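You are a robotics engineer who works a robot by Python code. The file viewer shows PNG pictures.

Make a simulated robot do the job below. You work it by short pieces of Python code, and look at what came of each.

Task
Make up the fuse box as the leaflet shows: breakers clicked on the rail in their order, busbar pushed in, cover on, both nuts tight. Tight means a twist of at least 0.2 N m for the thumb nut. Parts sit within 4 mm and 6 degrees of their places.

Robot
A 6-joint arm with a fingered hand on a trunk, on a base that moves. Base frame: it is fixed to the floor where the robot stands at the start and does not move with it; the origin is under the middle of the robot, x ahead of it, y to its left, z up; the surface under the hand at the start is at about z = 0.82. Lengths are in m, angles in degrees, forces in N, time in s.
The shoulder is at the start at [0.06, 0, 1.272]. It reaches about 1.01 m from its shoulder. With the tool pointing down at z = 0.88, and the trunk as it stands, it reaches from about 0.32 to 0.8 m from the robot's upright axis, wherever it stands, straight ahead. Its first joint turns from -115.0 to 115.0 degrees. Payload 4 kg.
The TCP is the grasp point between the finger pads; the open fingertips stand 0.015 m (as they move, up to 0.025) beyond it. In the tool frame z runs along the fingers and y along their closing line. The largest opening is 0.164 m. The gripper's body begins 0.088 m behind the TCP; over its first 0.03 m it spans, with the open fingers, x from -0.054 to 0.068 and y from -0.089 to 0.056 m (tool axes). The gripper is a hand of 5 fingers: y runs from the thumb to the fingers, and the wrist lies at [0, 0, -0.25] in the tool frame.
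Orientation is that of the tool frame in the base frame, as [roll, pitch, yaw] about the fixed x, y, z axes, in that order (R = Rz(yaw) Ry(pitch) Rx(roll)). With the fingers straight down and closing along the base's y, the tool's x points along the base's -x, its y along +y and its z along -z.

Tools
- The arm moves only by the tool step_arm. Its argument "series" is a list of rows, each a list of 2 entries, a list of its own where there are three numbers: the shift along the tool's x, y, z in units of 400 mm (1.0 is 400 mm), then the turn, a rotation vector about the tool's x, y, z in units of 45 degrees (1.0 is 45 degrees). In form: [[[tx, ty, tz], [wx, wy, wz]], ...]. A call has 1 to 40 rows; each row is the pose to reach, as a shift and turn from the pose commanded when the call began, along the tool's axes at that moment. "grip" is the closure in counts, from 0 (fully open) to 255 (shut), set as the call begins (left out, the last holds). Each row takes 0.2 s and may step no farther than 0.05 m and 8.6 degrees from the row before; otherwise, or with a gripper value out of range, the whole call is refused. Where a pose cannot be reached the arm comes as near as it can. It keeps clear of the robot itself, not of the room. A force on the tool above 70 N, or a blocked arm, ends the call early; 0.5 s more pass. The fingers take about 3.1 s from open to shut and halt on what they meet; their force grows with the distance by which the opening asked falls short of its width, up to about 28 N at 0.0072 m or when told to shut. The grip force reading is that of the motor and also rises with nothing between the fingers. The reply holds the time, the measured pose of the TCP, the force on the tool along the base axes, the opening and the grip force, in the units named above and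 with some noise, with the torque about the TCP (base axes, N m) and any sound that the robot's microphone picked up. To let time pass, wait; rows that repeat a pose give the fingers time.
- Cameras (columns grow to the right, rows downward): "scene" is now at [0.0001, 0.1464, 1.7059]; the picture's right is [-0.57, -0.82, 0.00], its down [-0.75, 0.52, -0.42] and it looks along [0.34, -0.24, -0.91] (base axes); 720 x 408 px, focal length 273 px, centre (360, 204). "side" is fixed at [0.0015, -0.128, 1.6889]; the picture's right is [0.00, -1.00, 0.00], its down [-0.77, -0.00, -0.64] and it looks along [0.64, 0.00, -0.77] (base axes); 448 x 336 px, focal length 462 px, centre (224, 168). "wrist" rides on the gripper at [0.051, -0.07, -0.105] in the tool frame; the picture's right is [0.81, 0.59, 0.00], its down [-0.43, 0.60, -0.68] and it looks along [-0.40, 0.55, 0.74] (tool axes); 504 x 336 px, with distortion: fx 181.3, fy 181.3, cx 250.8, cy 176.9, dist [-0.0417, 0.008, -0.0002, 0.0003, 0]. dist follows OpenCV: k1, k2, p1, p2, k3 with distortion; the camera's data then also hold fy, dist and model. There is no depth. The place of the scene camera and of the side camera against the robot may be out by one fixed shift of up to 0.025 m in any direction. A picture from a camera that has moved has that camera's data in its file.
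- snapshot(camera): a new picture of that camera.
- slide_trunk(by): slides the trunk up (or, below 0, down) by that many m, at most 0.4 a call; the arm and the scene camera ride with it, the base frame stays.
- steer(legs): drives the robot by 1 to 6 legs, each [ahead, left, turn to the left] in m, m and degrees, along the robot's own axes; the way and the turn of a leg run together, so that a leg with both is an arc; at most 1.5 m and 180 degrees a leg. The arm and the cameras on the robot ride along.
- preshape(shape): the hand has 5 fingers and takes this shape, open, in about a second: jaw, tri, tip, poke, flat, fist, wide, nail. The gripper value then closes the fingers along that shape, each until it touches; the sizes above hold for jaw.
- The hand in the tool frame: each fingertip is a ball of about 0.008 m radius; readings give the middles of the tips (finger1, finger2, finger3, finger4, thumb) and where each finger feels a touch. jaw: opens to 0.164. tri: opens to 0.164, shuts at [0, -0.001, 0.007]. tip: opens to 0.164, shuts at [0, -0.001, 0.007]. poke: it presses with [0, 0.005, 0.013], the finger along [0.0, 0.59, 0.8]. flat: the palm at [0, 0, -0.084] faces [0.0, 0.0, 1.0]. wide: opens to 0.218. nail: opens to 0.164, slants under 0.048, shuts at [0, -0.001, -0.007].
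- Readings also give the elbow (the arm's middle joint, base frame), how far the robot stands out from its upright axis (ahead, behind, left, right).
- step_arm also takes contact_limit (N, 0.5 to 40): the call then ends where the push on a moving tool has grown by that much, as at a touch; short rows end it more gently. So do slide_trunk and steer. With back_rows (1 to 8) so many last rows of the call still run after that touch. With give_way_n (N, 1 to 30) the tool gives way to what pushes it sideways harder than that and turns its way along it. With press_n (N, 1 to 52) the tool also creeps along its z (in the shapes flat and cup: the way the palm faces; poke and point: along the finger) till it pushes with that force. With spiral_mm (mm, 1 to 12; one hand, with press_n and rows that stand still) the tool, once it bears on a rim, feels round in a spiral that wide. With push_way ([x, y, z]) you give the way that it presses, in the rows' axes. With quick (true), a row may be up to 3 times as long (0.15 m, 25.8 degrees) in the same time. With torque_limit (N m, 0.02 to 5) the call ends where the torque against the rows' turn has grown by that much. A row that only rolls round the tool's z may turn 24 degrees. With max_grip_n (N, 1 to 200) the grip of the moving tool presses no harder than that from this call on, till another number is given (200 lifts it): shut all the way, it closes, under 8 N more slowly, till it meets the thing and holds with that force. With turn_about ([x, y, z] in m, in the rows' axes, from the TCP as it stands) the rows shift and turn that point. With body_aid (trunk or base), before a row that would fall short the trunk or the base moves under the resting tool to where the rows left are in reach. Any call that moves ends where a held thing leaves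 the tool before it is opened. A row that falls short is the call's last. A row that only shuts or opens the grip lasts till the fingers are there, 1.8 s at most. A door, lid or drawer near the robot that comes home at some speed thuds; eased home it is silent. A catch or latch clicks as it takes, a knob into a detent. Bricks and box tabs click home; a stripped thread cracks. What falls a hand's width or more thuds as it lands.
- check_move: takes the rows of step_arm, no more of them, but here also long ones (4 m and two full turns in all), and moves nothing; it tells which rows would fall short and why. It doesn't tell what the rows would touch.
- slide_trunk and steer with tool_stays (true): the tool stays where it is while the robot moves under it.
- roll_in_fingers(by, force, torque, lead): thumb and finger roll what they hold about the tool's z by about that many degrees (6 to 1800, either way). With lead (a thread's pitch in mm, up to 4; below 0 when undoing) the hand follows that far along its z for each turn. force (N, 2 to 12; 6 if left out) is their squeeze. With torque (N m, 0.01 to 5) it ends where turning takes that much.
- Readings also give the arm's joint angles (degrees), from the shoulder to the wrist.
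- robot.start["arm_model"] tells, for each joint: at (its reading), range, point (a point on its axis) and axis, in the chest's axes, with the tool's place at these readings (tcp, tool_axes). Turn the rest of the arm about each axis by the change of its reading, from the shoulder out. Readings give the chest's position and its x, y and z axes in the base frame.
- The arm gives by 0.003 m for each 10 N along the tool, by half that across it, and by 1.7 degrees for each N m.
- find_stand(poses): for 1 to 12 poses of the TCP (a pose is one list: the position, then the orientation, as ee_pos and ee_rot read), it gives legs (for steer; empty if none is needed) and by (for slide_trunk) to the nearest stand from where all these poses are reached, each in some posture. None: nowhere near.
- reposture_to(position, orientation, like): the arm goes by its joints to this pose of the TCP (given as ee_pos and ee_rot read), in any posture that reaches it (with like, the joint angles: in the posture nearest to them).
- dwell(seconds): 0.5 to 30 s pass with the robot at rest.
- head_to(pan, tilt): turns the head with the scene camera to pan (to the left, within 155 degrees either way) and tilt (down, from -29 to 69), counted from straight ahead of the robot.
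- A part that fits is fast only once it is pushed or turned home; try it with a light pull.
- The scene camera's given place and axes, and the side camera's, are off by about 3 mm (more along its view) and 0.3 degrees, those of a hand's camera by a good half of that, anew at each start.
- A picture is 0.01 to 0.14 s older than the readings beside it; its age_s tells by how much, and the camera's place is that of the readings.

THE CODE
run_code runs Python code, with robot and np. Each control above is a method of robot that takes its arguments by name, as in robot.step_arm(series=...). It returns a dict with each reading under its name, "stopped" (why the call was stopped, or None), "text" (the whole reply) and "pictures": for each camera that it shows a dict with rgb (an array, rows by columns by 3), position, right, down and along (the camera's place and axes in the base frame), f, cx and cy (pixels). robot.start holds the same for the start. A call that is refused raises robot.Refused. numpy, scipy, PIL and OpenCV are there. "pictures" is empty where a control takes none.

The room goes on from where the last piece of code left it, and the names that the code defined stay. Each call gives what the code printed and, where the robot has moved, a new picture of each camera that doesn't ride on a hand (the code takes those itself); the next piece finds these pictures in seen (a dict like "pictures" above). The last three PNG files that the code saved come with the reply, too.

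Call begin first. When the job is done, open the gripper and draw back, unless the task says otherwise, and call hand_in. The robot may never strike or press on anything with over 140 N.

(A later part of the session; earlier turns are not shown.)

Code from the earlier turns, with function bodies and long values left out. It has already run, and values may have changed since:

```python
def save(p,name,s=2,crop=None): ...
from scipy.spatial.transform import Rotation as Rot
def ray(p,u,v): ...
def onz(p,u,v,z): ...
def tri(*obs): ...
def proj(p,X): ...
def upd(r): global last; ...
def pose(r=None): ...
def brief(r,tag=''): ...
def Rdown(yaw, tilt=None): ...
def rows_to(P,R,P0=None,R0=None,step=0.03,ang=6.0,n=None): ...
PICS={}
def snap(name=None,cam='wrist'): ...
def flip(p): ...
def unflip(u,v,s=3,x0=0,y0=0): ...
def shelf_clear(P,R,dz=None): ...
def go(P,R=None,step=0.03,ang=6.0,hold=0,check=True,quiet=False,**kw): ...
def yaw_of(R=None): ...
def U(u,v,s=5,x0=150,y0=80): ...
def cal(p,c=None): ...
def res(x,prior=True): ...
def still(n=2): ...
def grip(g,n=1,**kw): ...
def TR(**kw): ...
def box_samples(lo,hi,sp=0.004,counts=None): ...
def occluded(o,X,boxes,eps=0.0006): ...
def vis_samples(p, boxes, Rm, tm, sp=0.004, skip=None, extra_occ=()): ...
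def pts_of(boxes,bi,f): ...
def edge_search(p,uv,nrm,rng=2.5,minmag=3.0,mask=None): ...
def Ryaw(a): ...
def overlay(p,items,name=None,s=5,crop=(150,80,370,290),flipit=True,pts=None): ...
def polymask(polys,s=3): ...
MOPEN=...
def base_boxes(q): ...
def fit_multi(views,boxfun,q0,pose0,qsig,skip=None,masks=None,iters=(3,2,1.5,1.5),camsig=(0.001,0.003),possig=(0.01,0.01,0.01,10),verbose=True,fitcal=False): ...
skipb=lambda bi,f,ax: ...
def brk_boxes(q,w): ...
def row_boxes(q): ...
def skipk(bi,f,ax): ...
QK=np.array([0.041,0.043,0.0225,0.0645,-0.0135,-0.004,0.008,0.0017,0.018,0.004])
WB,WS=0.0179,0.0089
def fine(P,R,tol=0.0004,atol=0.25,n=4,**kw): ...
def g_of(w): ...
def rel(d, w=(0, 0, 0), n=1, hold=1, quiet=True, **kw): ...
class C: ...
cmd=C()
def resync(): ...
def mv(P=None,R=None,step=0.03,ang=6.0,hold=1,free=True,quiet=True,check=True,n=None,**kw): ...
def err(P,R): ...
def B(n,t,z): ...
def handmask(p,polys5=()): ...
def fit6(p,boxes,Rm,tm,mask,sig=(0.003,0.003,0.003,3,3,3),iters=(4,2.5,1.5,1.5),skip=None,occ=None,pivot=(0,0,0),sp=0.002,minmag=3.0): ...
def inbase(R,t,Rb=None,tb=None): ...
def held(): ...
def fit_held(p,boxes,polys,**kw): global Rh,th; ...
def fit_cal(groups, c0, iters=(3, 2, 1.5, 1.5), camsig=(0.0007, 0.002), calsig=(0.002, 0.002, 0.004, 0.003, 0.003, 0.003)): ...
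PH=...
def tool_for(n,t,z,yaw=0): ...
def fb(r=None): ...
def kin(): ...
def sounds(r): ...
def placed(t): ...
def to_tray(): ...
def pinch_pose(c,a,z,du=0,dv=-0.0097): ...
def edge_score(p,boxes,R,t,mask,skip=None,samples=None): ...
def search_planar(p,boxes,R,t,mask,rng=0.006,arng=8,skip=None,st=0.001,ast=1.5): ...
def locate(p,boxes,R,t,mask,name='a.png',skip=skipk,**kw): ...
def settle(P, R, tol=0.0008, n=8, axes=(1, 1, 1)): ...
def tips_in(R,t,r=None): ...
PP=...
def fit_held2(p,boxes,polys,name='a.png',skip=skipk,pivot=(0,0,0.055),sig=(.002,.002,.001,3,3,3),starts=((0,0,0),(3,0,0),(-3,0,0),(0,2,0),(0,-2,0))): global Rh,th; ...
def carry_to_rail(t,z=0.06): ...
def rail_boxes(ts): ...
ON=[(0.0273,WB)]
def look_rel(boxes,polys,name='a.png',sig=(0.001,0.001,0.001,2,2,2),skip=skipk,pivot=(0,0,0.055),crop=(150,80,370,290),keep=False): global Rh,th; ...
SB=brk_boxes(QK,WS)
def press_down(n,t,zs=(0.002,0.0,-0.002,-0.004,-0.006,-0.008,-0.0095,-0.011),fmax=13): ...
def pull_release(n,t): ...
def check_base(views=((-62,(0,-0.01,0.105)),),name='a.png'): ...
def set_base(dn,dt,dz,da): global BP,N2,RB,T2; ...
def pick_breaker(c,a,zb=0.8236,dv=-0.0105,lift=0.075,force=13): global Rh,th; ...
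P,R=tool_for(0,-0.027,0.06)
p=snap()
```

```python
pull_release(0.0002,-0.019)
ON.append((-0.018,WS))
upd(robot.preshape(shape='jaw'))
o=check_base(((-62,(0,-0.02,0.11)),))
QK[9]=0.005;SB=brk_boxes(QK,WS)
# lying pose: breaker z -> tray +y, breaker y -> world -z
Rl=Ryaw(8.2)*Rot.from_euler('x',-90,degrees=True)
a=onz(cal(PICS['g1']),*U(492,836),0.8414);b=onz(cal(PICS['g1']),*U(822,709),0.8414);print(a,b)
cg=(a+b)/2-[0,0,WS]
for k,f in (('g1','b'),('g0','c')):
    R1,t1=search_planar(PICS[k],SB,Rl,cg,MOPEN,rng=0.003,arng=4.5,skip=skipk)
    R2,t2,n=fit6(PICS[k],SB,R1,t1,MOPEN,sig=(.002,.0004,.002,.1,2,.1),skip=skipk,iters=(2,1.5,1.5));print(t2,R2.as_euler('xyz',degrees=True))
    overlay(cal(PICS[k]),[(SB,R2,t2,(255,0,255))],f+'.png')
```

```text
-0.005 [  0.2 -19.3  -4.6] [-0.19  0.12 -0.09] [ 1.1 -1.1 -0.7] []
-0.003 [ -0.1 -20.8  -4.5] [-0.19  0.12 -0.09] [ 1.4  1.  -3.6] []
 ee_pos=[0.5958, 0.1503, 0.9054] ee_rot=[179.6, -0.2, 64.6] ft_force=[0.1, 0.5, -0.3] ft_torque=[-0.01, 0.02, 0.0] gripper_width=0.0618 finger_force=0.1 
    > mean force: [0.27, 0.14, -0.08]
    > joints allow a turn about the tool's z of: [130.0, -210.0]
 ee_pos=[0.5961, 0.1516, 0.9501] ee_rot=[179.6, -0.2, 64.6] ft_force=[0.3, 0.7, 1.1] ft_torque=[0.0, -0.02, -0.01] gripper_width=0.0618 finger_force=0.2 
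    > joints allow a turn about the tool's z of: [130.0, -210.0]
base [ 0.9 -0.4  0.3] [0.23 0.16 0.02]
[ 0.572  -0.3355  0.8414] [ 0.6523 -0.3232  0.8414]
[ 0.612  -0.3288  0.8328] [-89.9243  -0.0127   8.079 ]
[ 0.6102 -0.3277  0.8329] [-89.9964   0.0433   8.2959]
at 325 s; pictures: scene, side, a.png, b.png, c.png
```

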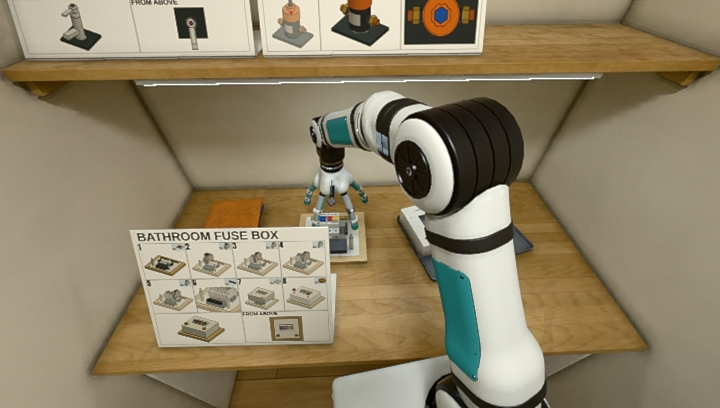

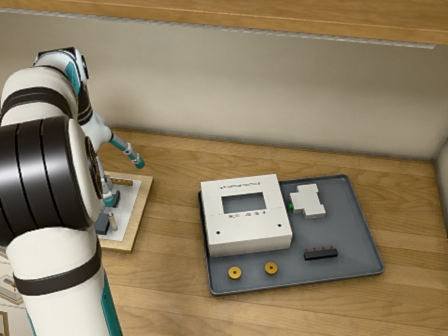

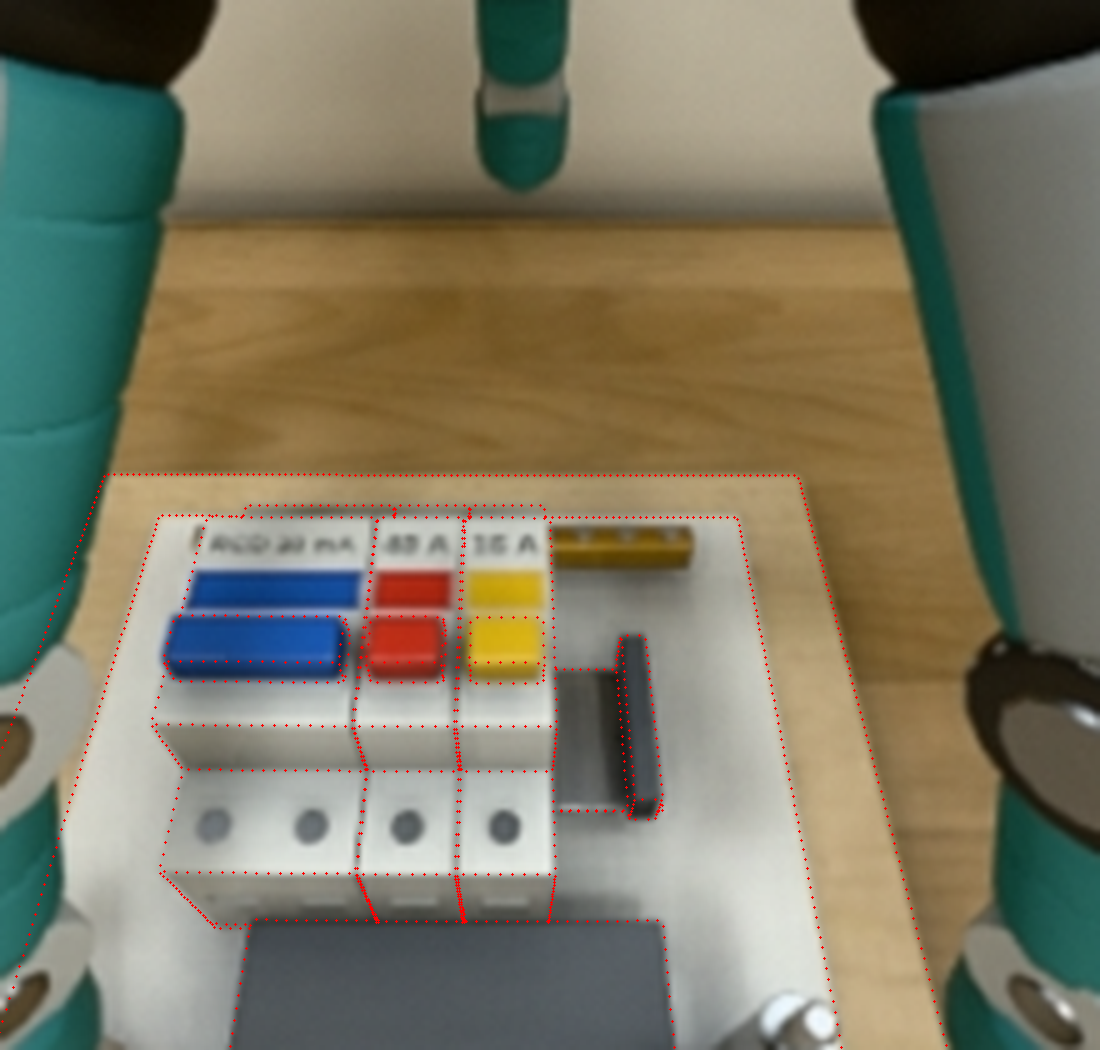

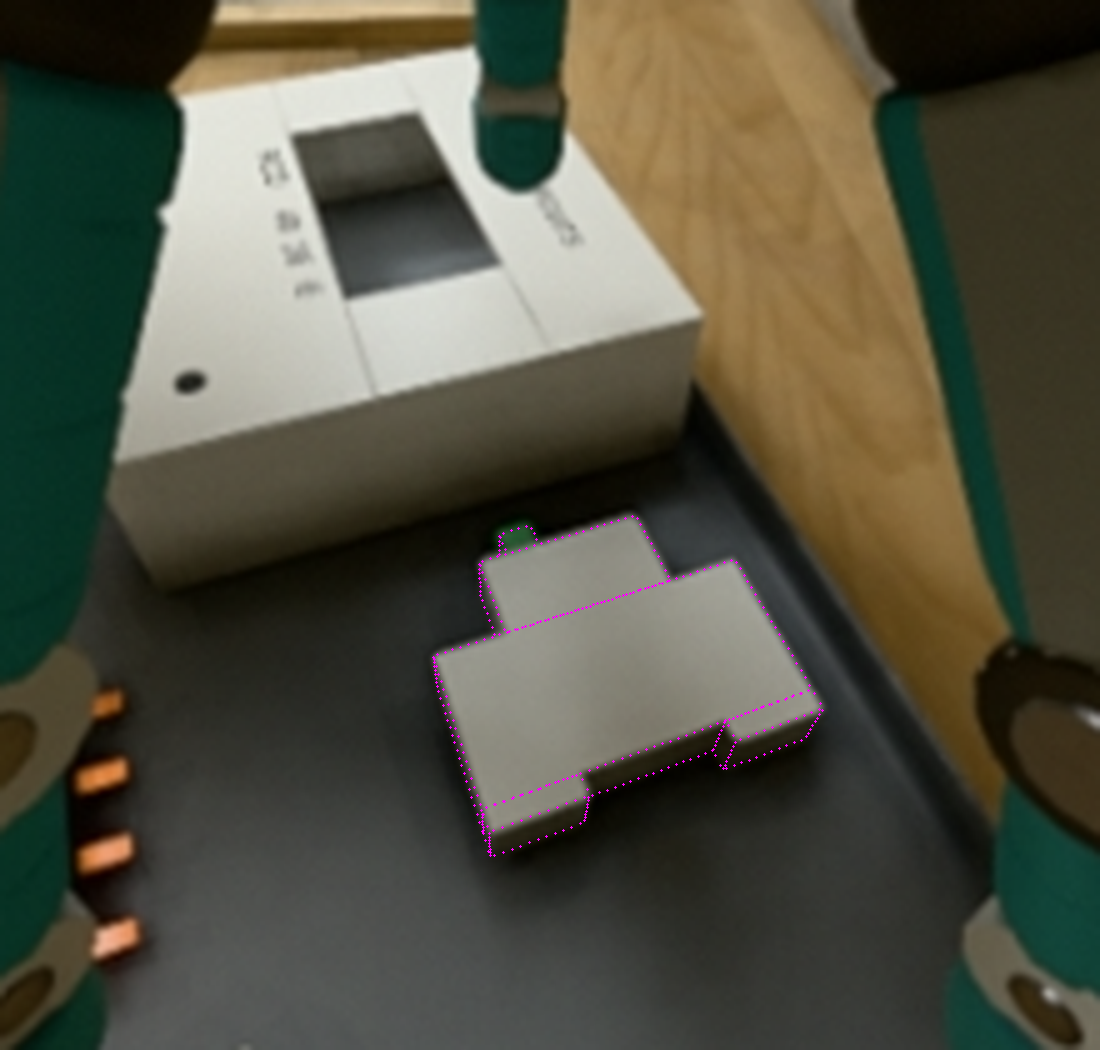

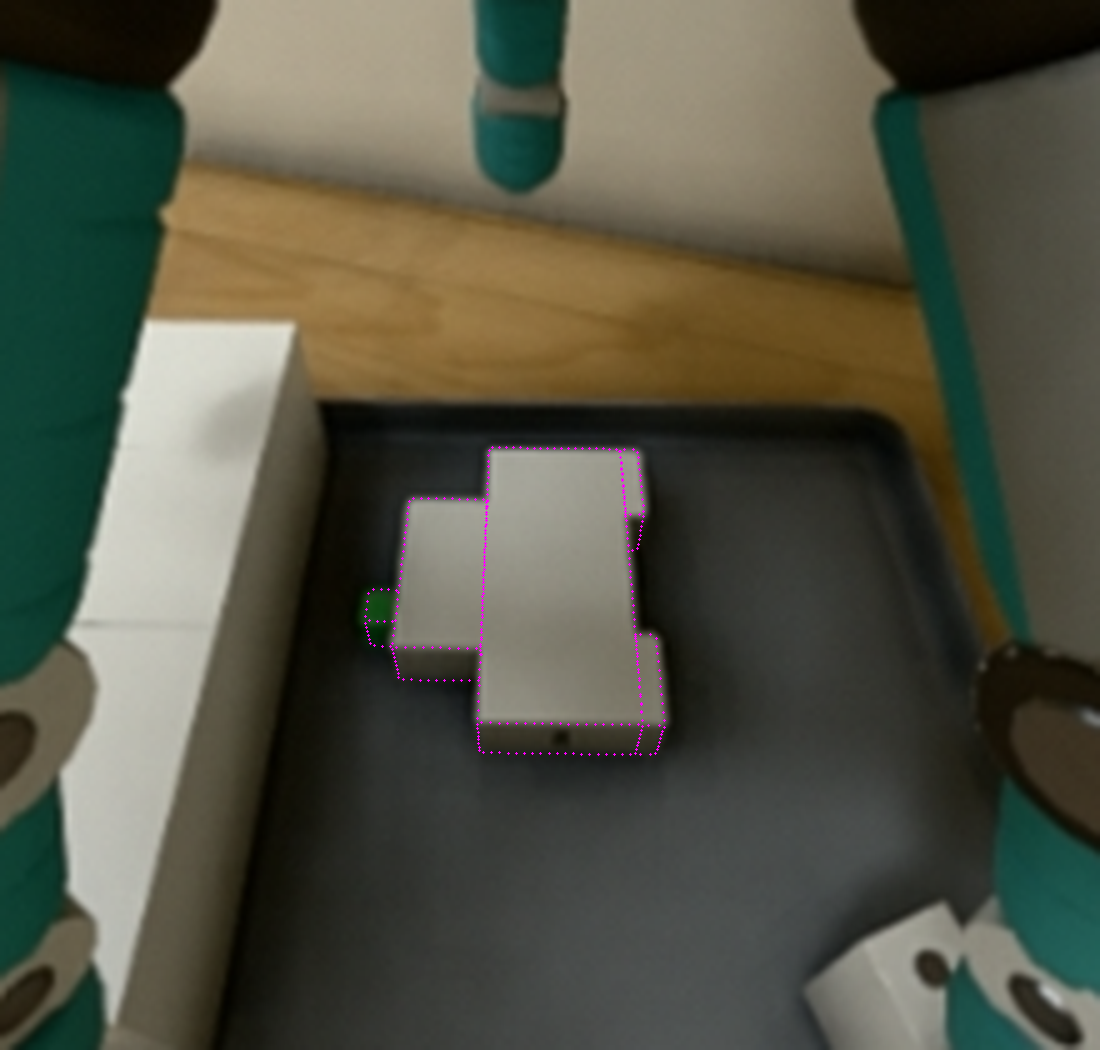

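```python
RT=Ryaw(8.24);OT=np.array([0.605,-0.2833,0.8238])
def TT(u,v,z): return OT+RT.apply([u,v,z])
def inT(X): return np.round(RT.inv().apply(np.array(X)-OT)*1000,1)
for uv in [(500,405),(700,440),(935,520),(890,520)]: print([inT(onz(cal(PICS['g0']),*U(*uv),z)) for z in (0.824,0.832)])
for uv in [(850,620),(790,620)]: print([inT(onz(cal(PICS['g1']),*U(*uv),z)) for z in (0.824,0.832)])
mv(B(-0.02,-0.06,0.12),Rdown(-90));r=grip(227,2,max_grip_n=5);print(r['fingertips'],r['gripper_width'])
mv((0.56,-0.1,0.96),Rdown(-120))
mv(TT(0,-0.021,0.12),Rdown(-120));mv(TT(0,-0.021,0.055),step=0.015,quiet=False)
p=snap();save(flip(p),'a.png',5,(150,80,370,290))
```

```text
[array([72.3, -3.9,  0.2]), array([65.1, -4.2,  8.2])]
[array([ 58.4, -68. ,   0.2]), array([ 51.7, -65.9,   8.2])]
[array([  28.4, -134.5,    0.2]), array([  22.8, -130.1,    8.2])]
[array([  28.3, -121. ,    0.2]), array([  22.6, -117. ,    8.2])]
[array([ 70.4, -22. ,   0.2]), array([ 65.8, -25.1,   8.2])]
[array([ 55. , -16.4,   0.2]), array([ 51. , -19.7,   8.2])]
[[0.0161, -0.0052, 0.0058], [0.0103, 0.0139, 0.0065], [-0.0085, 0.0128, 0.0058], [-0.0159, -0.0047, 0.0057], [-0.0002, -0.017, 0.0058]] 0.0188
 ee_pos=[0.6077, -0.3043, 0.8797] ee_rot=[-180.0, -0.2, 60.2] ft_force=[-0.5, -0.2, -0.6] ft_torque=[0.01, -0.01, 0.01] gripper_width=0.0184 finger_force=0.0 
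    > joints allow a turn about the tool's z of: [170.0, -170.0]
at 336 s; pictures: scene, side, a.png
```

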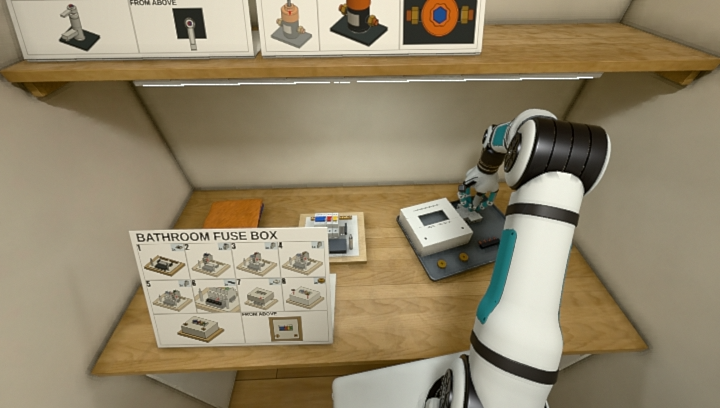

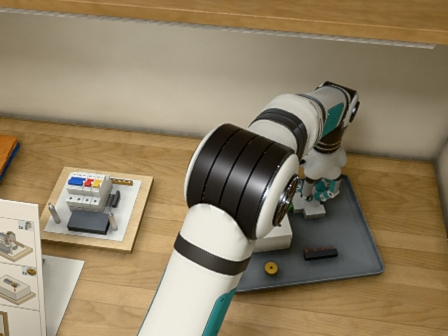

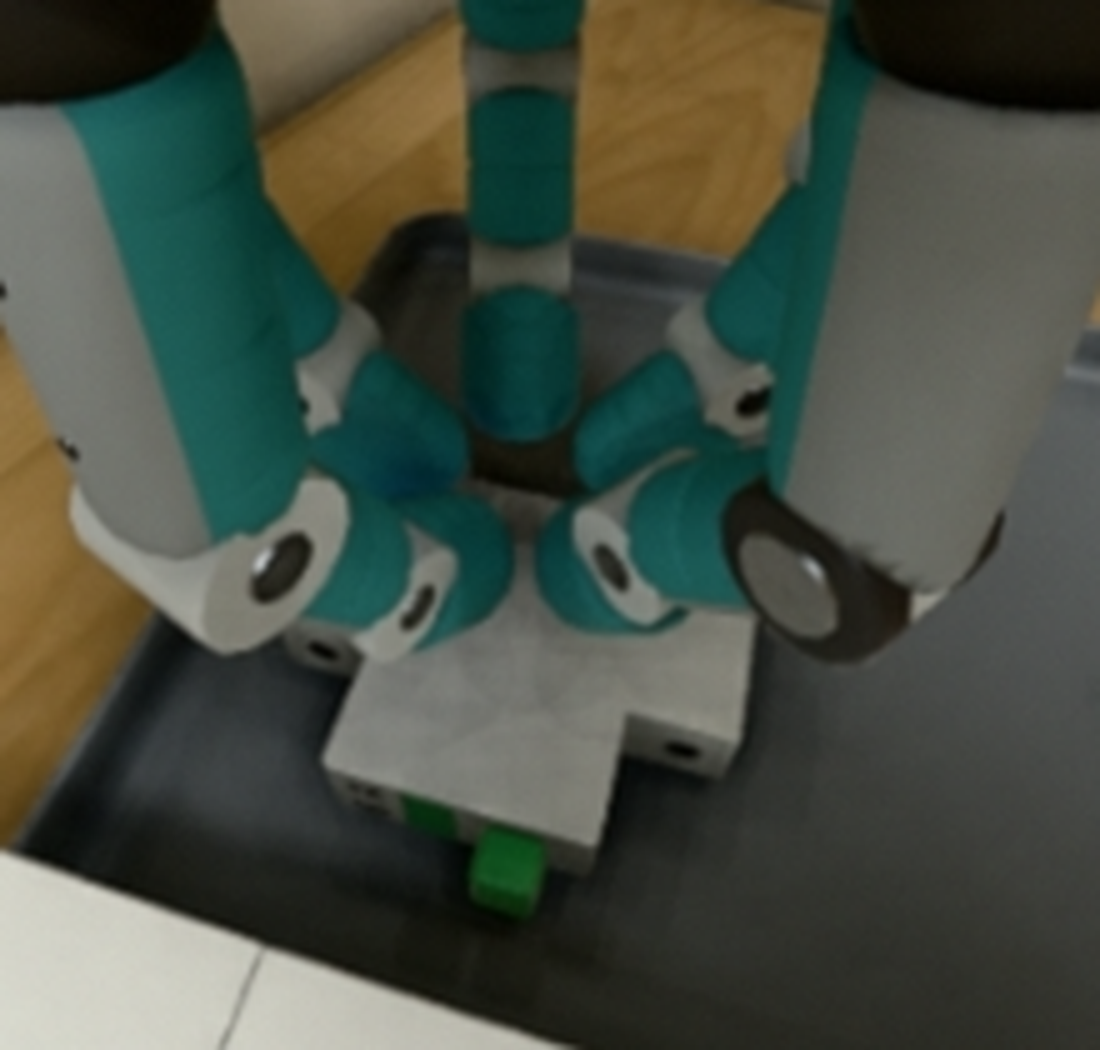

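```python
r=mv(TT(0,-0.020,0.025),step=0.002,contact_limit=2,quiet=False);print(inT(pose()[0]))
z0=pose()[0][2]-OT[2]
r=mv(TT(-0.012,-0.055,z0),step=0.004,press_n=3,quiet=False,check=False);print(inT(pose()[0]))
p=snap();save(flip(p),'a.png',5,(150,80,370,290))
```

```text
ee_pos=[0.6068, -0.3043, 0.8574] ee_rot=[179.9, -0.2, 60.2] ft_force=[0.0, 0.0, 0.9] ft_torque=[0.0, -0.06, 0.0] gripper_width=0.0184 finger_force=0.0 STOP:stopped in row 13: the force on the tool changed by as much as was asked; the commanded pose now lies on the row's line, as far along as the tool got
    > touch: [-, [0.008, 0.0138, 0.0165], -, -, -]
    > joints allow a turn about the tool's z of: [170.0, -170.0]
    > stopped in row 13: the force on the tool changed by as much as was asked; the commanded pose now lies on the row's line, as far along as the tool got
[ -1.2 -21.   33.6]
 ee_pos=[0.6016, -0.3391, 0.857] ee_rot=[-180.0, -0.3, 60.2] ft_force=[1.4, 0.7, 2.7] ft_torque=[0.03, 0.05, 0.02] gripper_width=0.0192 finger_force=0.0 
    > touch: [[0.015, -0.0057, 0.0159], -, -, -, [-0.0029, -0.0183, 0.0156]]
    > joints allow a turn about the tool's z of: [170.0, -170.0]
[-11.4 -54.7  33.2]
at 342 s; pictures: scene, side, a.png
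```

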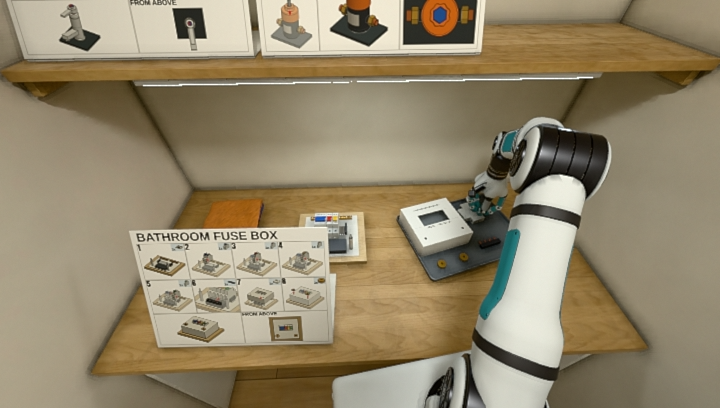

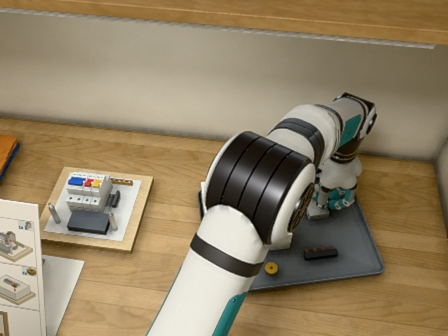

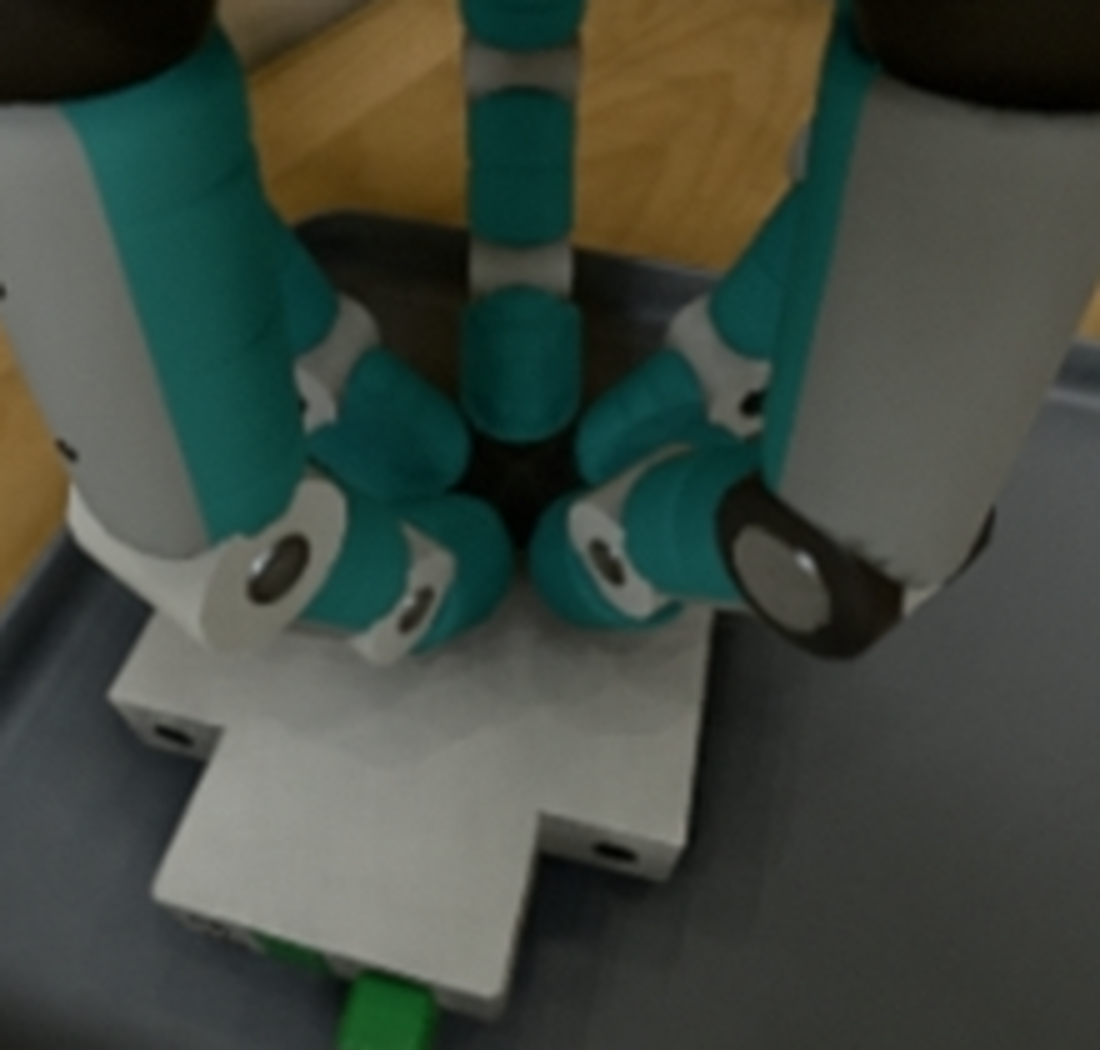

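```python
mv(TT(-0.012,-0.055,0.09),step=0.01);grip(0,2)
mv(TT(-0.02,-0.04,0.105),Rdown(-45),hold=3);p=snap('g2')
def loc_lying(p,R,t,mask,name='a.png',rng=0.012,arng=12):
    R1,t1=search_planar(p,SB,R,t,mask,rng=rng,arng=arng,skip=skipk,st=0.0015,ast=2)
    R2,t2,n=fit6(p,SB,R1,t1,mask,sig=(.002,.0004,.002,.1,2,.1),skip=skipk,iters=(2.5,1.5,1.5));print(inT(t2),R2.as_euler('xyz',degrees=True))
    if name: overlay(cal(p),[(SB,R2,t2,(255,0,255))],name)
    return R2,t2
Rl,cg=loc_lying(p,Rl,TT(0,-0.05,0.009),MOPEN)
```

```text
[ -3.9 -53.2   9.1] [-89.9935   0.0597  10.3902]
at 350 s; pictures: scene, side, a.png
```

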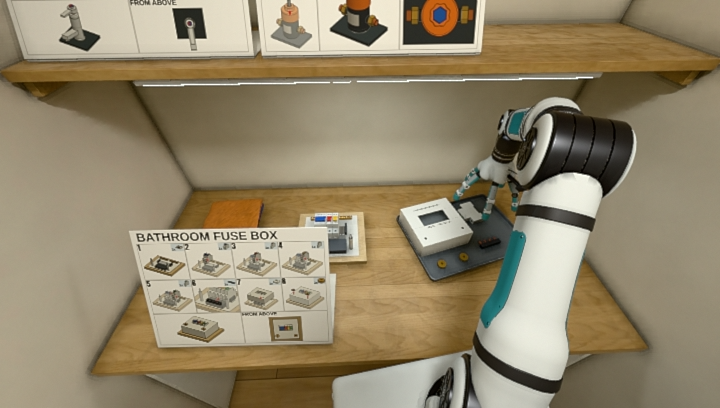

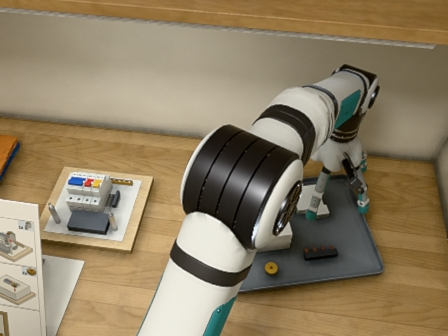

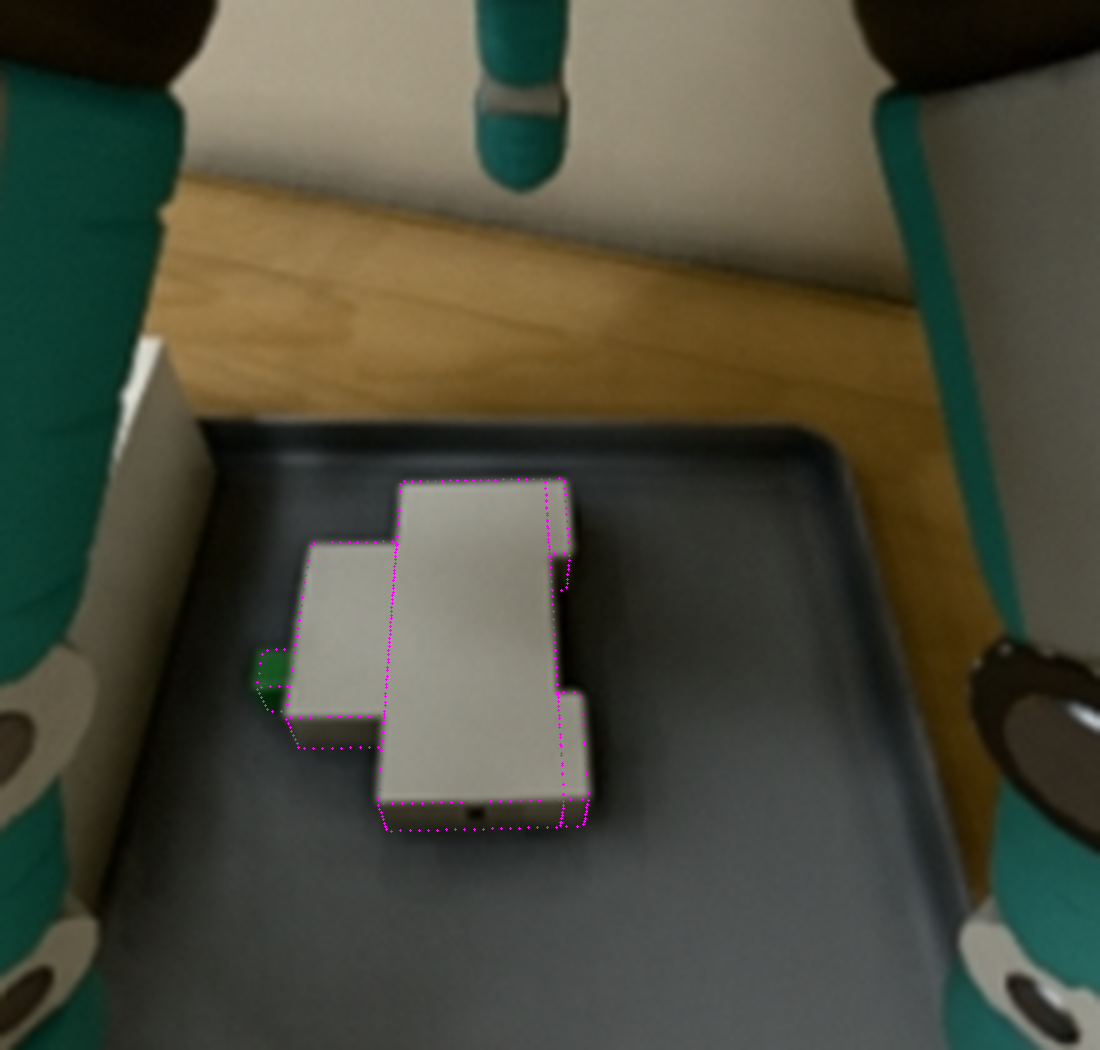

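```python
ag=Rl.as_euler('xyz',degrees=True)[2]
Pg=cg+Rl.apply([0,0,0.028]);Pg[2]=0.8238+0.012+0.007;Rg=Rdown(ag-144)
r=grip(g_of(0.098),2);print(r['fingertips'])
mv(Pg+[0,0,0.06],Rg);mv(Pg+[0,0,0.025],Rg,step=0.008,contact_limit=2.5,hold=2);print(tips_in(Rl,cg))
r=mv(Pg,Rg,step=0.003,contact_limit=2,quiet=False);print(tips_in(Rl,cg))
p=snap();overlay(cal(p),[(SB,Rl,cg,(255,0,255))],'a.png',s=4,crop=(110,60,400,330))
```

```text
[[0.0538, -0.0178, 0.007], [0.0333, 0.0447, 0.0073], [-0.0327, 0.046, 0.0067], [-0.0527, -0.0172, 0.0068], [-0.0007, -0.0569, 0.0063]]
[[ 32.3 -27.9  73.5]
 [ 52.7 -28.2   9.5]
 [ -0.5 -28.6 -28.8]
 [-54.7 -27.6  10. ]
 [-34.8 -28.7  73.3]]
 ee_pos=[0.6036, -0.3088, 0.8419] ee_rot=[179.8, 0.2, 46.2] ft_force=[0.1, 0.5, 1.5] ft_torque=[-0.01, -0.05, 0.01] gripper_width=0.0974 finger_force=0.1 
    > joints allow a turn about the tool's z of: [150.0, -180.0]
[[ 33.1  -1.8  74.1]
 [ 53.5  -2.2  10.1]
 [  0.3  -2.6 -28.3]
 [-53.8  -1.5  10.6]
 [-33.9  -2.5  73.9]]
at 360 s; pictures: scene, side, a.png
```

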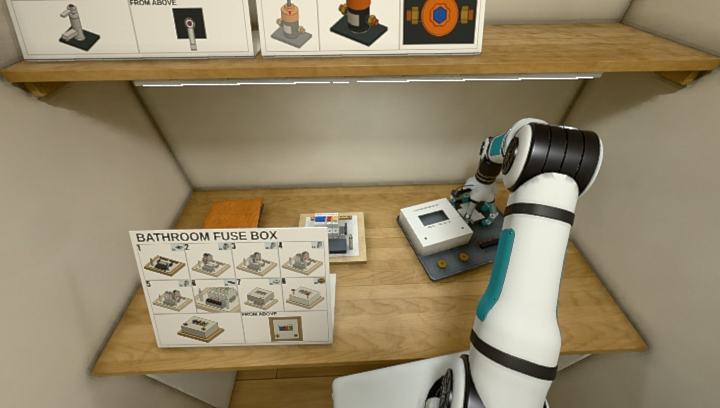

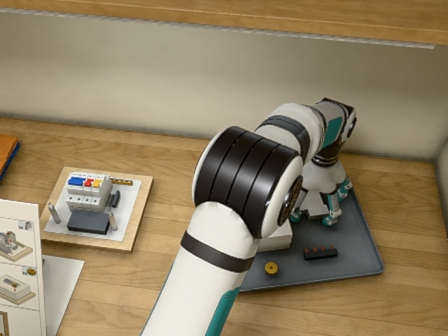

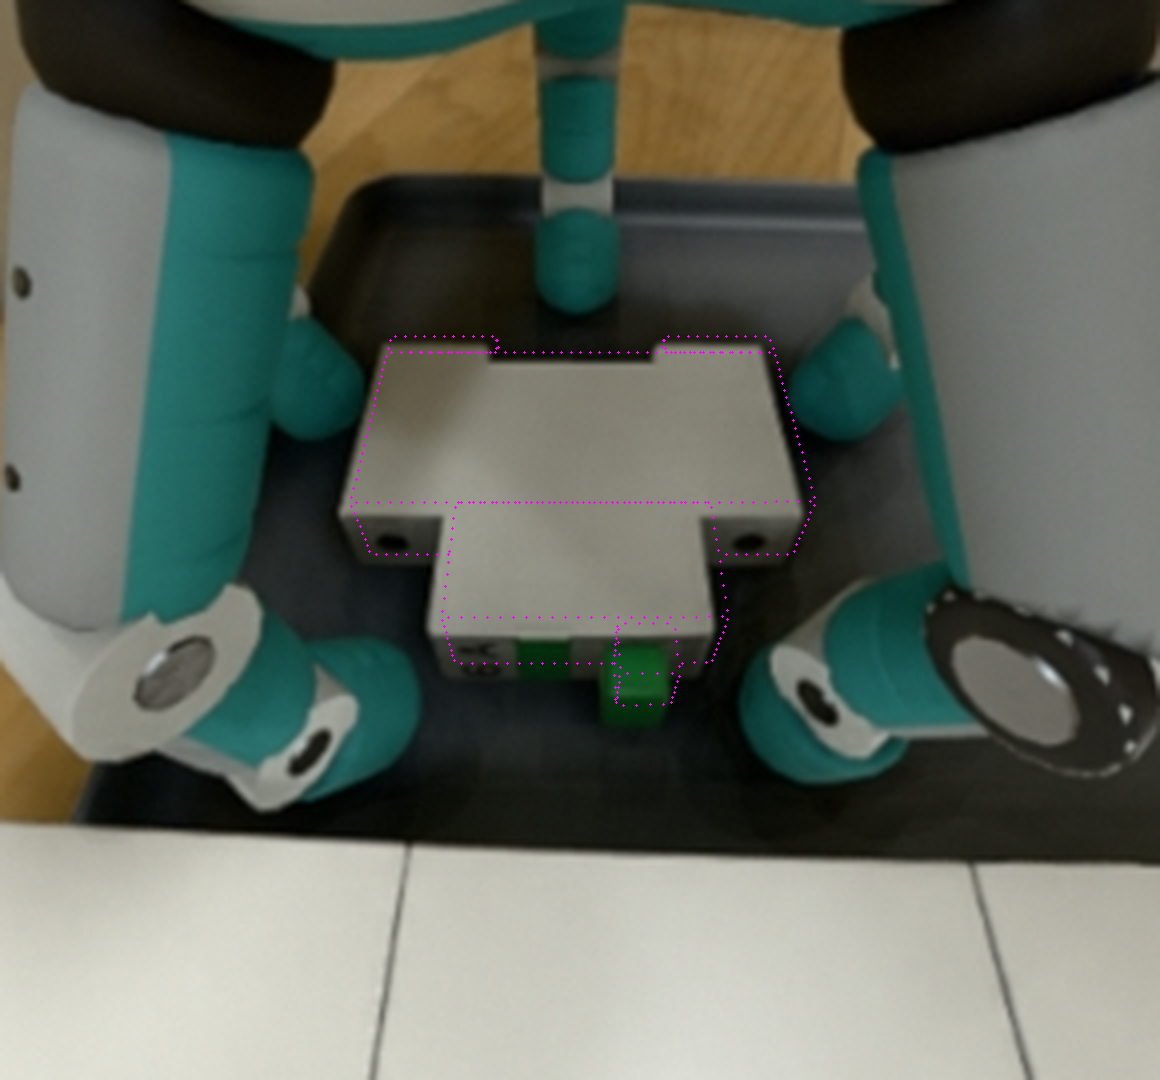

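```python
r=grip(255,4,max_grip_n=8);brief(r);print(tips_in(Rl,cg))
r=mv(cmd.P+[0,0,0.008],step=0.003,hold=3,quiet=False)
p=snap();save(flip(p),'a.png',4,(110,60,400,330))
```

```text
ee_pos=[0.6035, -0.3088, 0.8418] ee_rot=[179.8, 0.2, 46.2] ft_force=[-0.4, 0.2, -0.7] ft_torque=[0.01, -0.03, -0.02] gripper_width=0.0779 finger_force=0.0 
    > mean force: [0.03, 0.15, 0.06]
    > touch: [[0.0412, -0.0172, 0.0074], -, -, -, [0.0038, -0.043, 0.0067]]
    > joints allow a turn about the tool's z of: [150.0, -180.0]
[[ 29.7  -1.4  68.7]
 [ 49.   -2.2  11.4]
 [ -0.5  -2.2  -3.5]
 [-48.5  -1.7  12.8]
 [-29.6  -1.6  67.5]]
 ee_pos=[0.6034, -0.3073, 0.8512] ee_rot=[179.9, 0.2, 46.2] ft_force=[-0.1, 0.4, -1.1] ft_torque=[-0.04, 0.0, -0.01] gripper_width=0.0728 finger_force=7.9 
    > mean force: [-0.13, 0.32, -1.26]
    > touch: [[0.0392, -0.0153, 0.0062], [0.0266, 0.0354, 0.0063], [-0.0109, 0.015, 0.0063], [-0.0414, -0.0131, 0.0058], [0.004, -0.0425, 0.0057]]
    > joints allow a turn about the tool's z of: [150.0, -180.0]
at 363 s; pictures: scene, side, a.png
```

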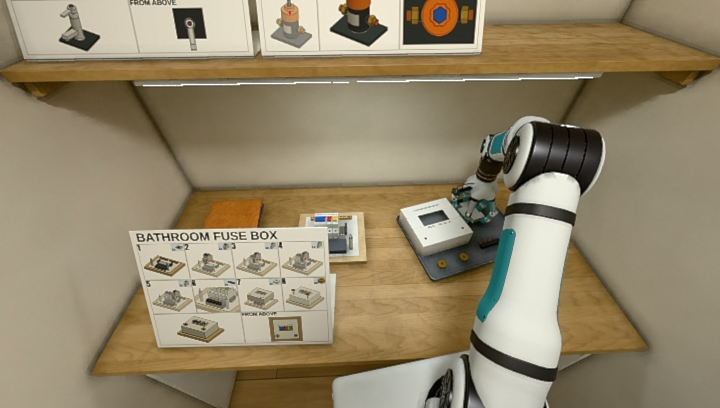

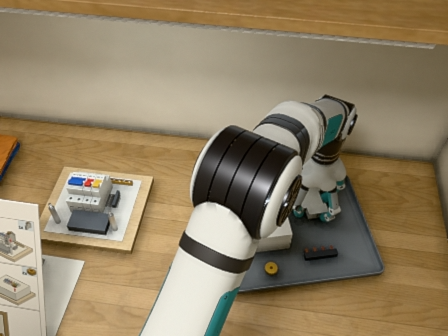

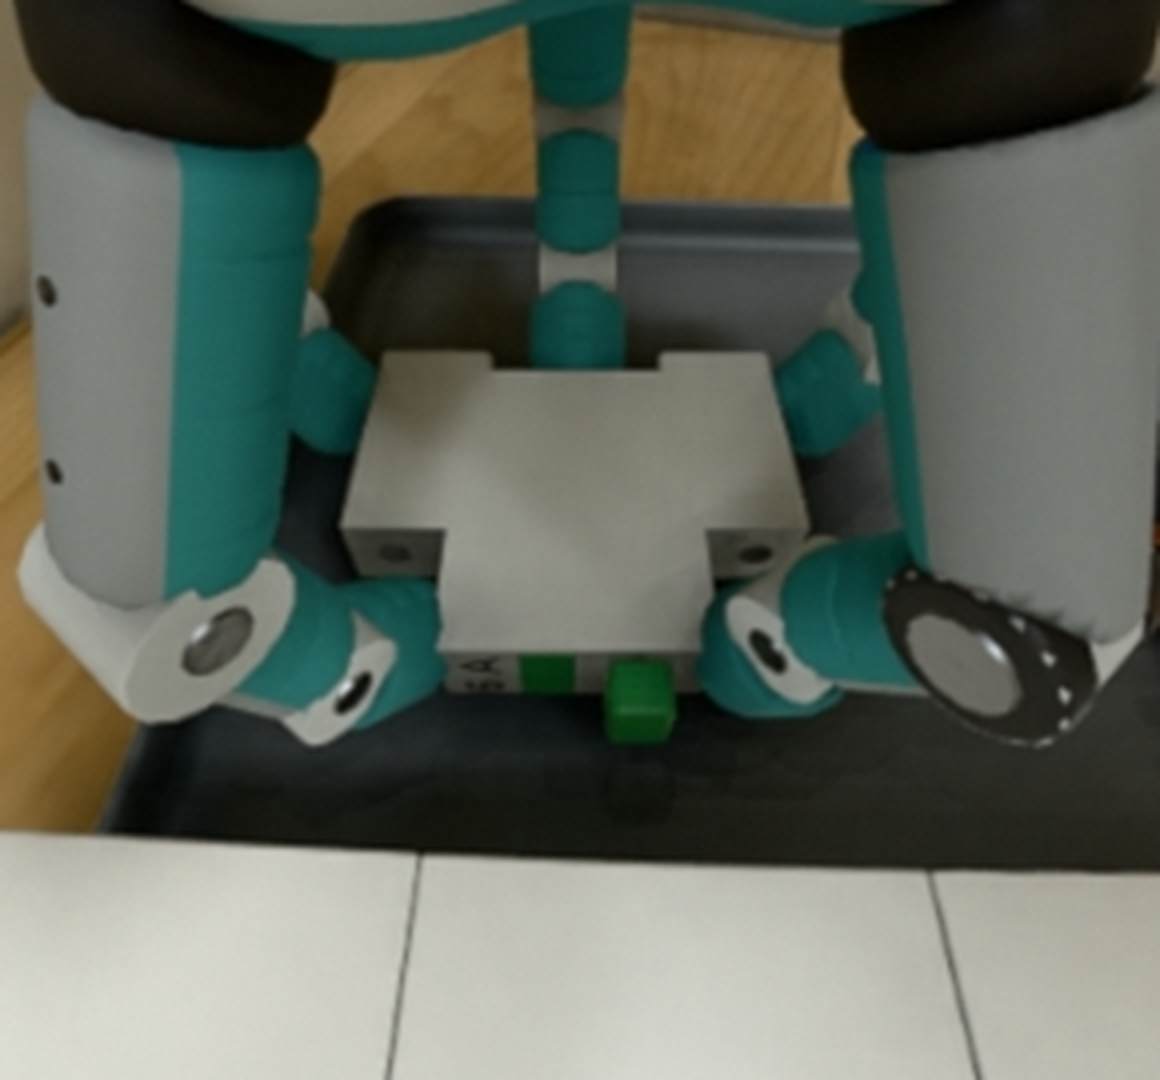

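```python
zh=Pg[2]-OT[2]
mv(TT(-0.006,-0.05,zh+0.014),step=0.008)
mv(TT(-0.006,-0.05,zh+0.014),Rdown(8.24+90-144),ang=4,quiet=False)
r=mv(TT(-0.006,-0.05,zh-0.003),step=0.002,contact_limit=2,quiet=False);print(inT(pose()[0]),zh)
r=grip(g_of(0.098),3);brief(r)
mv(cmd.P+[0,0,0.08],step=0.01);grip(0,2)
mv(TT(-0.01,-0.05,0.11),Rdown(-130),hold=3);p=snap('g3')
Rl=Ryaw(98.24)*Rot.from_euler('x',-90,degrees=True)
Rl,cg=loc_lying(p,Rl,TT(0.021,-0.05,0.009),MOPEN,rng=0.006,arng=6)
```

```text
ee_pos=[0.6065, -0.3338, 0.8567] ee_rot=[179.8, 0.1, 134.2] ft_force=[0.6, -0.3, -0.4] ft_torque=[0.01, -0.02, -0.01] gripper_width=0.0732 finger_force=8.2 
    > touch: [[0.0389, -0.015, 0.0053], [0.0249, 0.0366, 0.0057], [-0.0111, 0.0161, 0.0062], [-0.0412, -0.0125, 0.0058], [0.0039, -0.0427, 0.0064]]
    > joints allow a turn about the tool's z of: [240.0, -90.0]
 ee_pos=[0.6071, -0.3347, 0.842] ee_rot=[179.9, 0.0, 134.2] ft_force=[0.0, 0.0, -0.4] ft_torque=[-0.03, 0.07, -0.03] gripper_width=0.0735 finger_force=8.2 STOP:stopped in row 10: the force on the tool changed by as much as was asked; the commanded pose now lies on the row's line, as far along as the tool got
    > touch: [[0.0391, -0.0156, 0.0058], [0.0255, 0.0369, 0.0055], [-0.011, 0.0164, 0.0062], [-0.0419, -0.0123, 0.0059], [0.0037, -0.0424, 0.0062]]
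    > joints allow a turn about the tool's z of: [240.0, -90.0]
    > stopped in row 10: the force on the tool changed by as much as was asked; the commanded pose now lies on the row's line, as far along as the tool got
[ -5.3 -51.2  18.2] 0.019000000000000017
 ee_pos=[0.6071, -0.3349, 0.8419] ee_rot=[179.8, 0.1, 134.2] ft_force=[0.1, -1.1, 0.1] ft_torque=[-0.02, 0.03, -0.01] gripper_width=0.0985 finger_force=0.1 
    > mean force: [-0.02, 0.15, 0.14]
    > joints allow a turn about the tool's z of: [240.0, -90.0]
[ 17.3 -50.5   9. ] [-90.0068  -0.0182  97.6143]
at 381 s; pictures: scene, side, a.png
```

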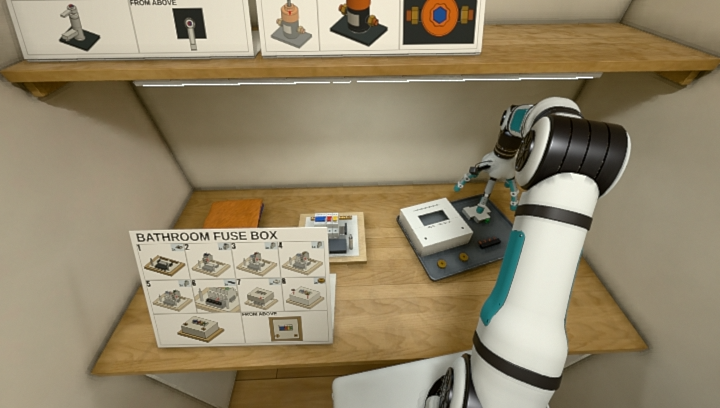

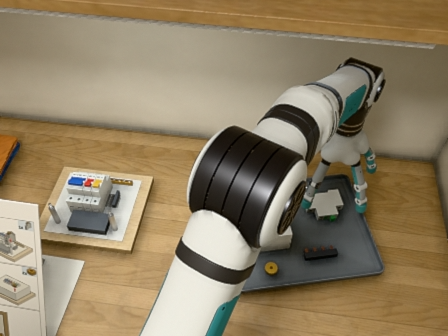

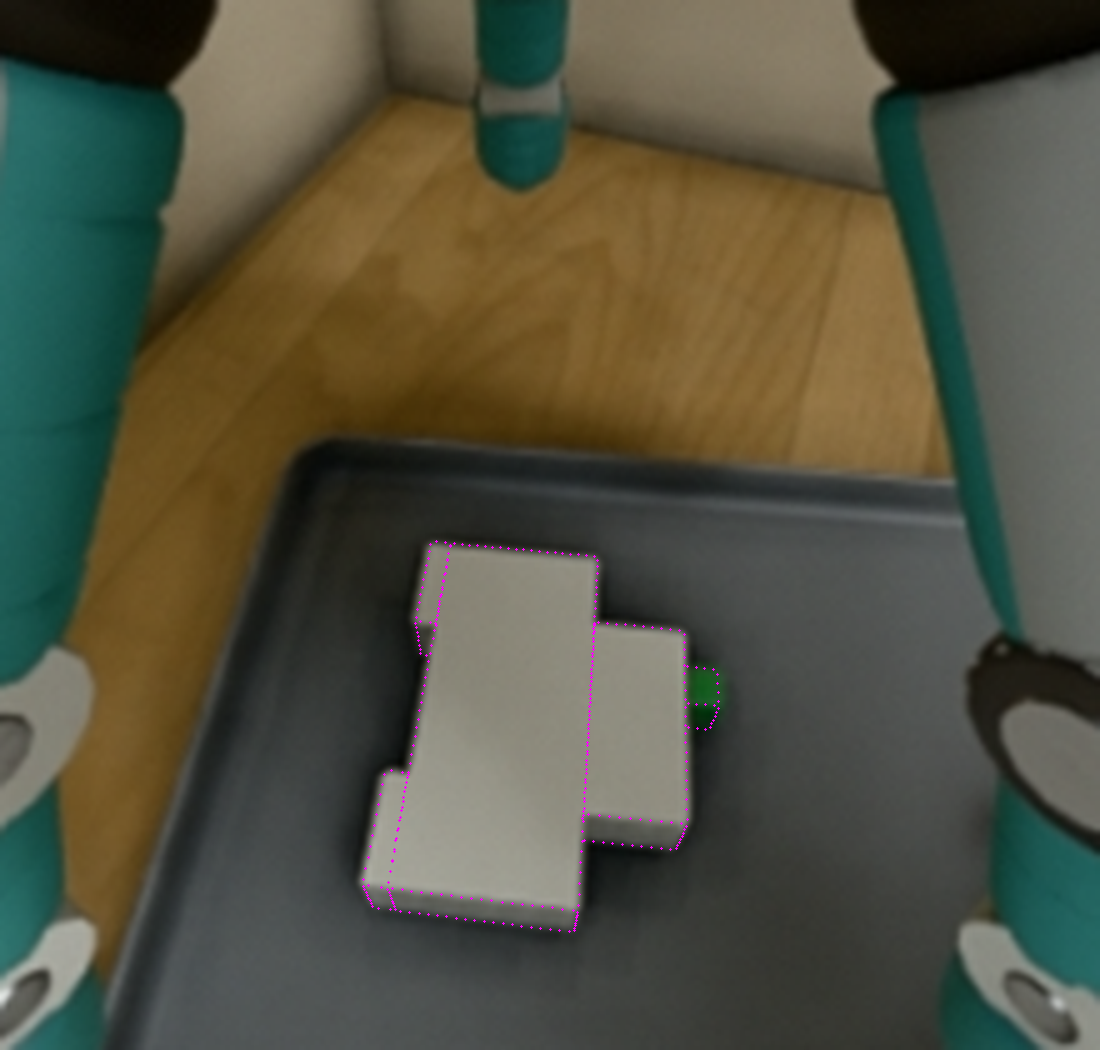

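```python
upd(robot.preshape(shape='tri'));grip(157,2)
ag=Rl.as_euler('xyz',degrees=True)[2]
Rg=Rdown(ag-180-108)
Pg=cg+Rl.apply([0,0,0.057+0.010]);Pg[2]=OT[2]+0.0175
mv(Pg+[0,0,0.07],Rg);mv(Pg+[0,0,0.028],Rg,step=0.008,contact_limit=2.5,hold=2)
p=snap();Rl2,cg2=loc_lying(p,Rl,cg,handmask(p,PH),rng=0.0045,arng=4);print(tips_in(Rl2,cg2))
```

```text
[ 17.6 -50.5   8.9] [-89.9705  -0.0432  97.8559]
[[ -1.8 -45.5 -50.4]
 [-38.5 -29.7  54.7]
 [-23.  -29.2  98.4]
 [ 66.6 -42.6 159.1]
 [ 36.6 -29.4  54.1]]
at 390 s; pictures: scene, side, a.png
```

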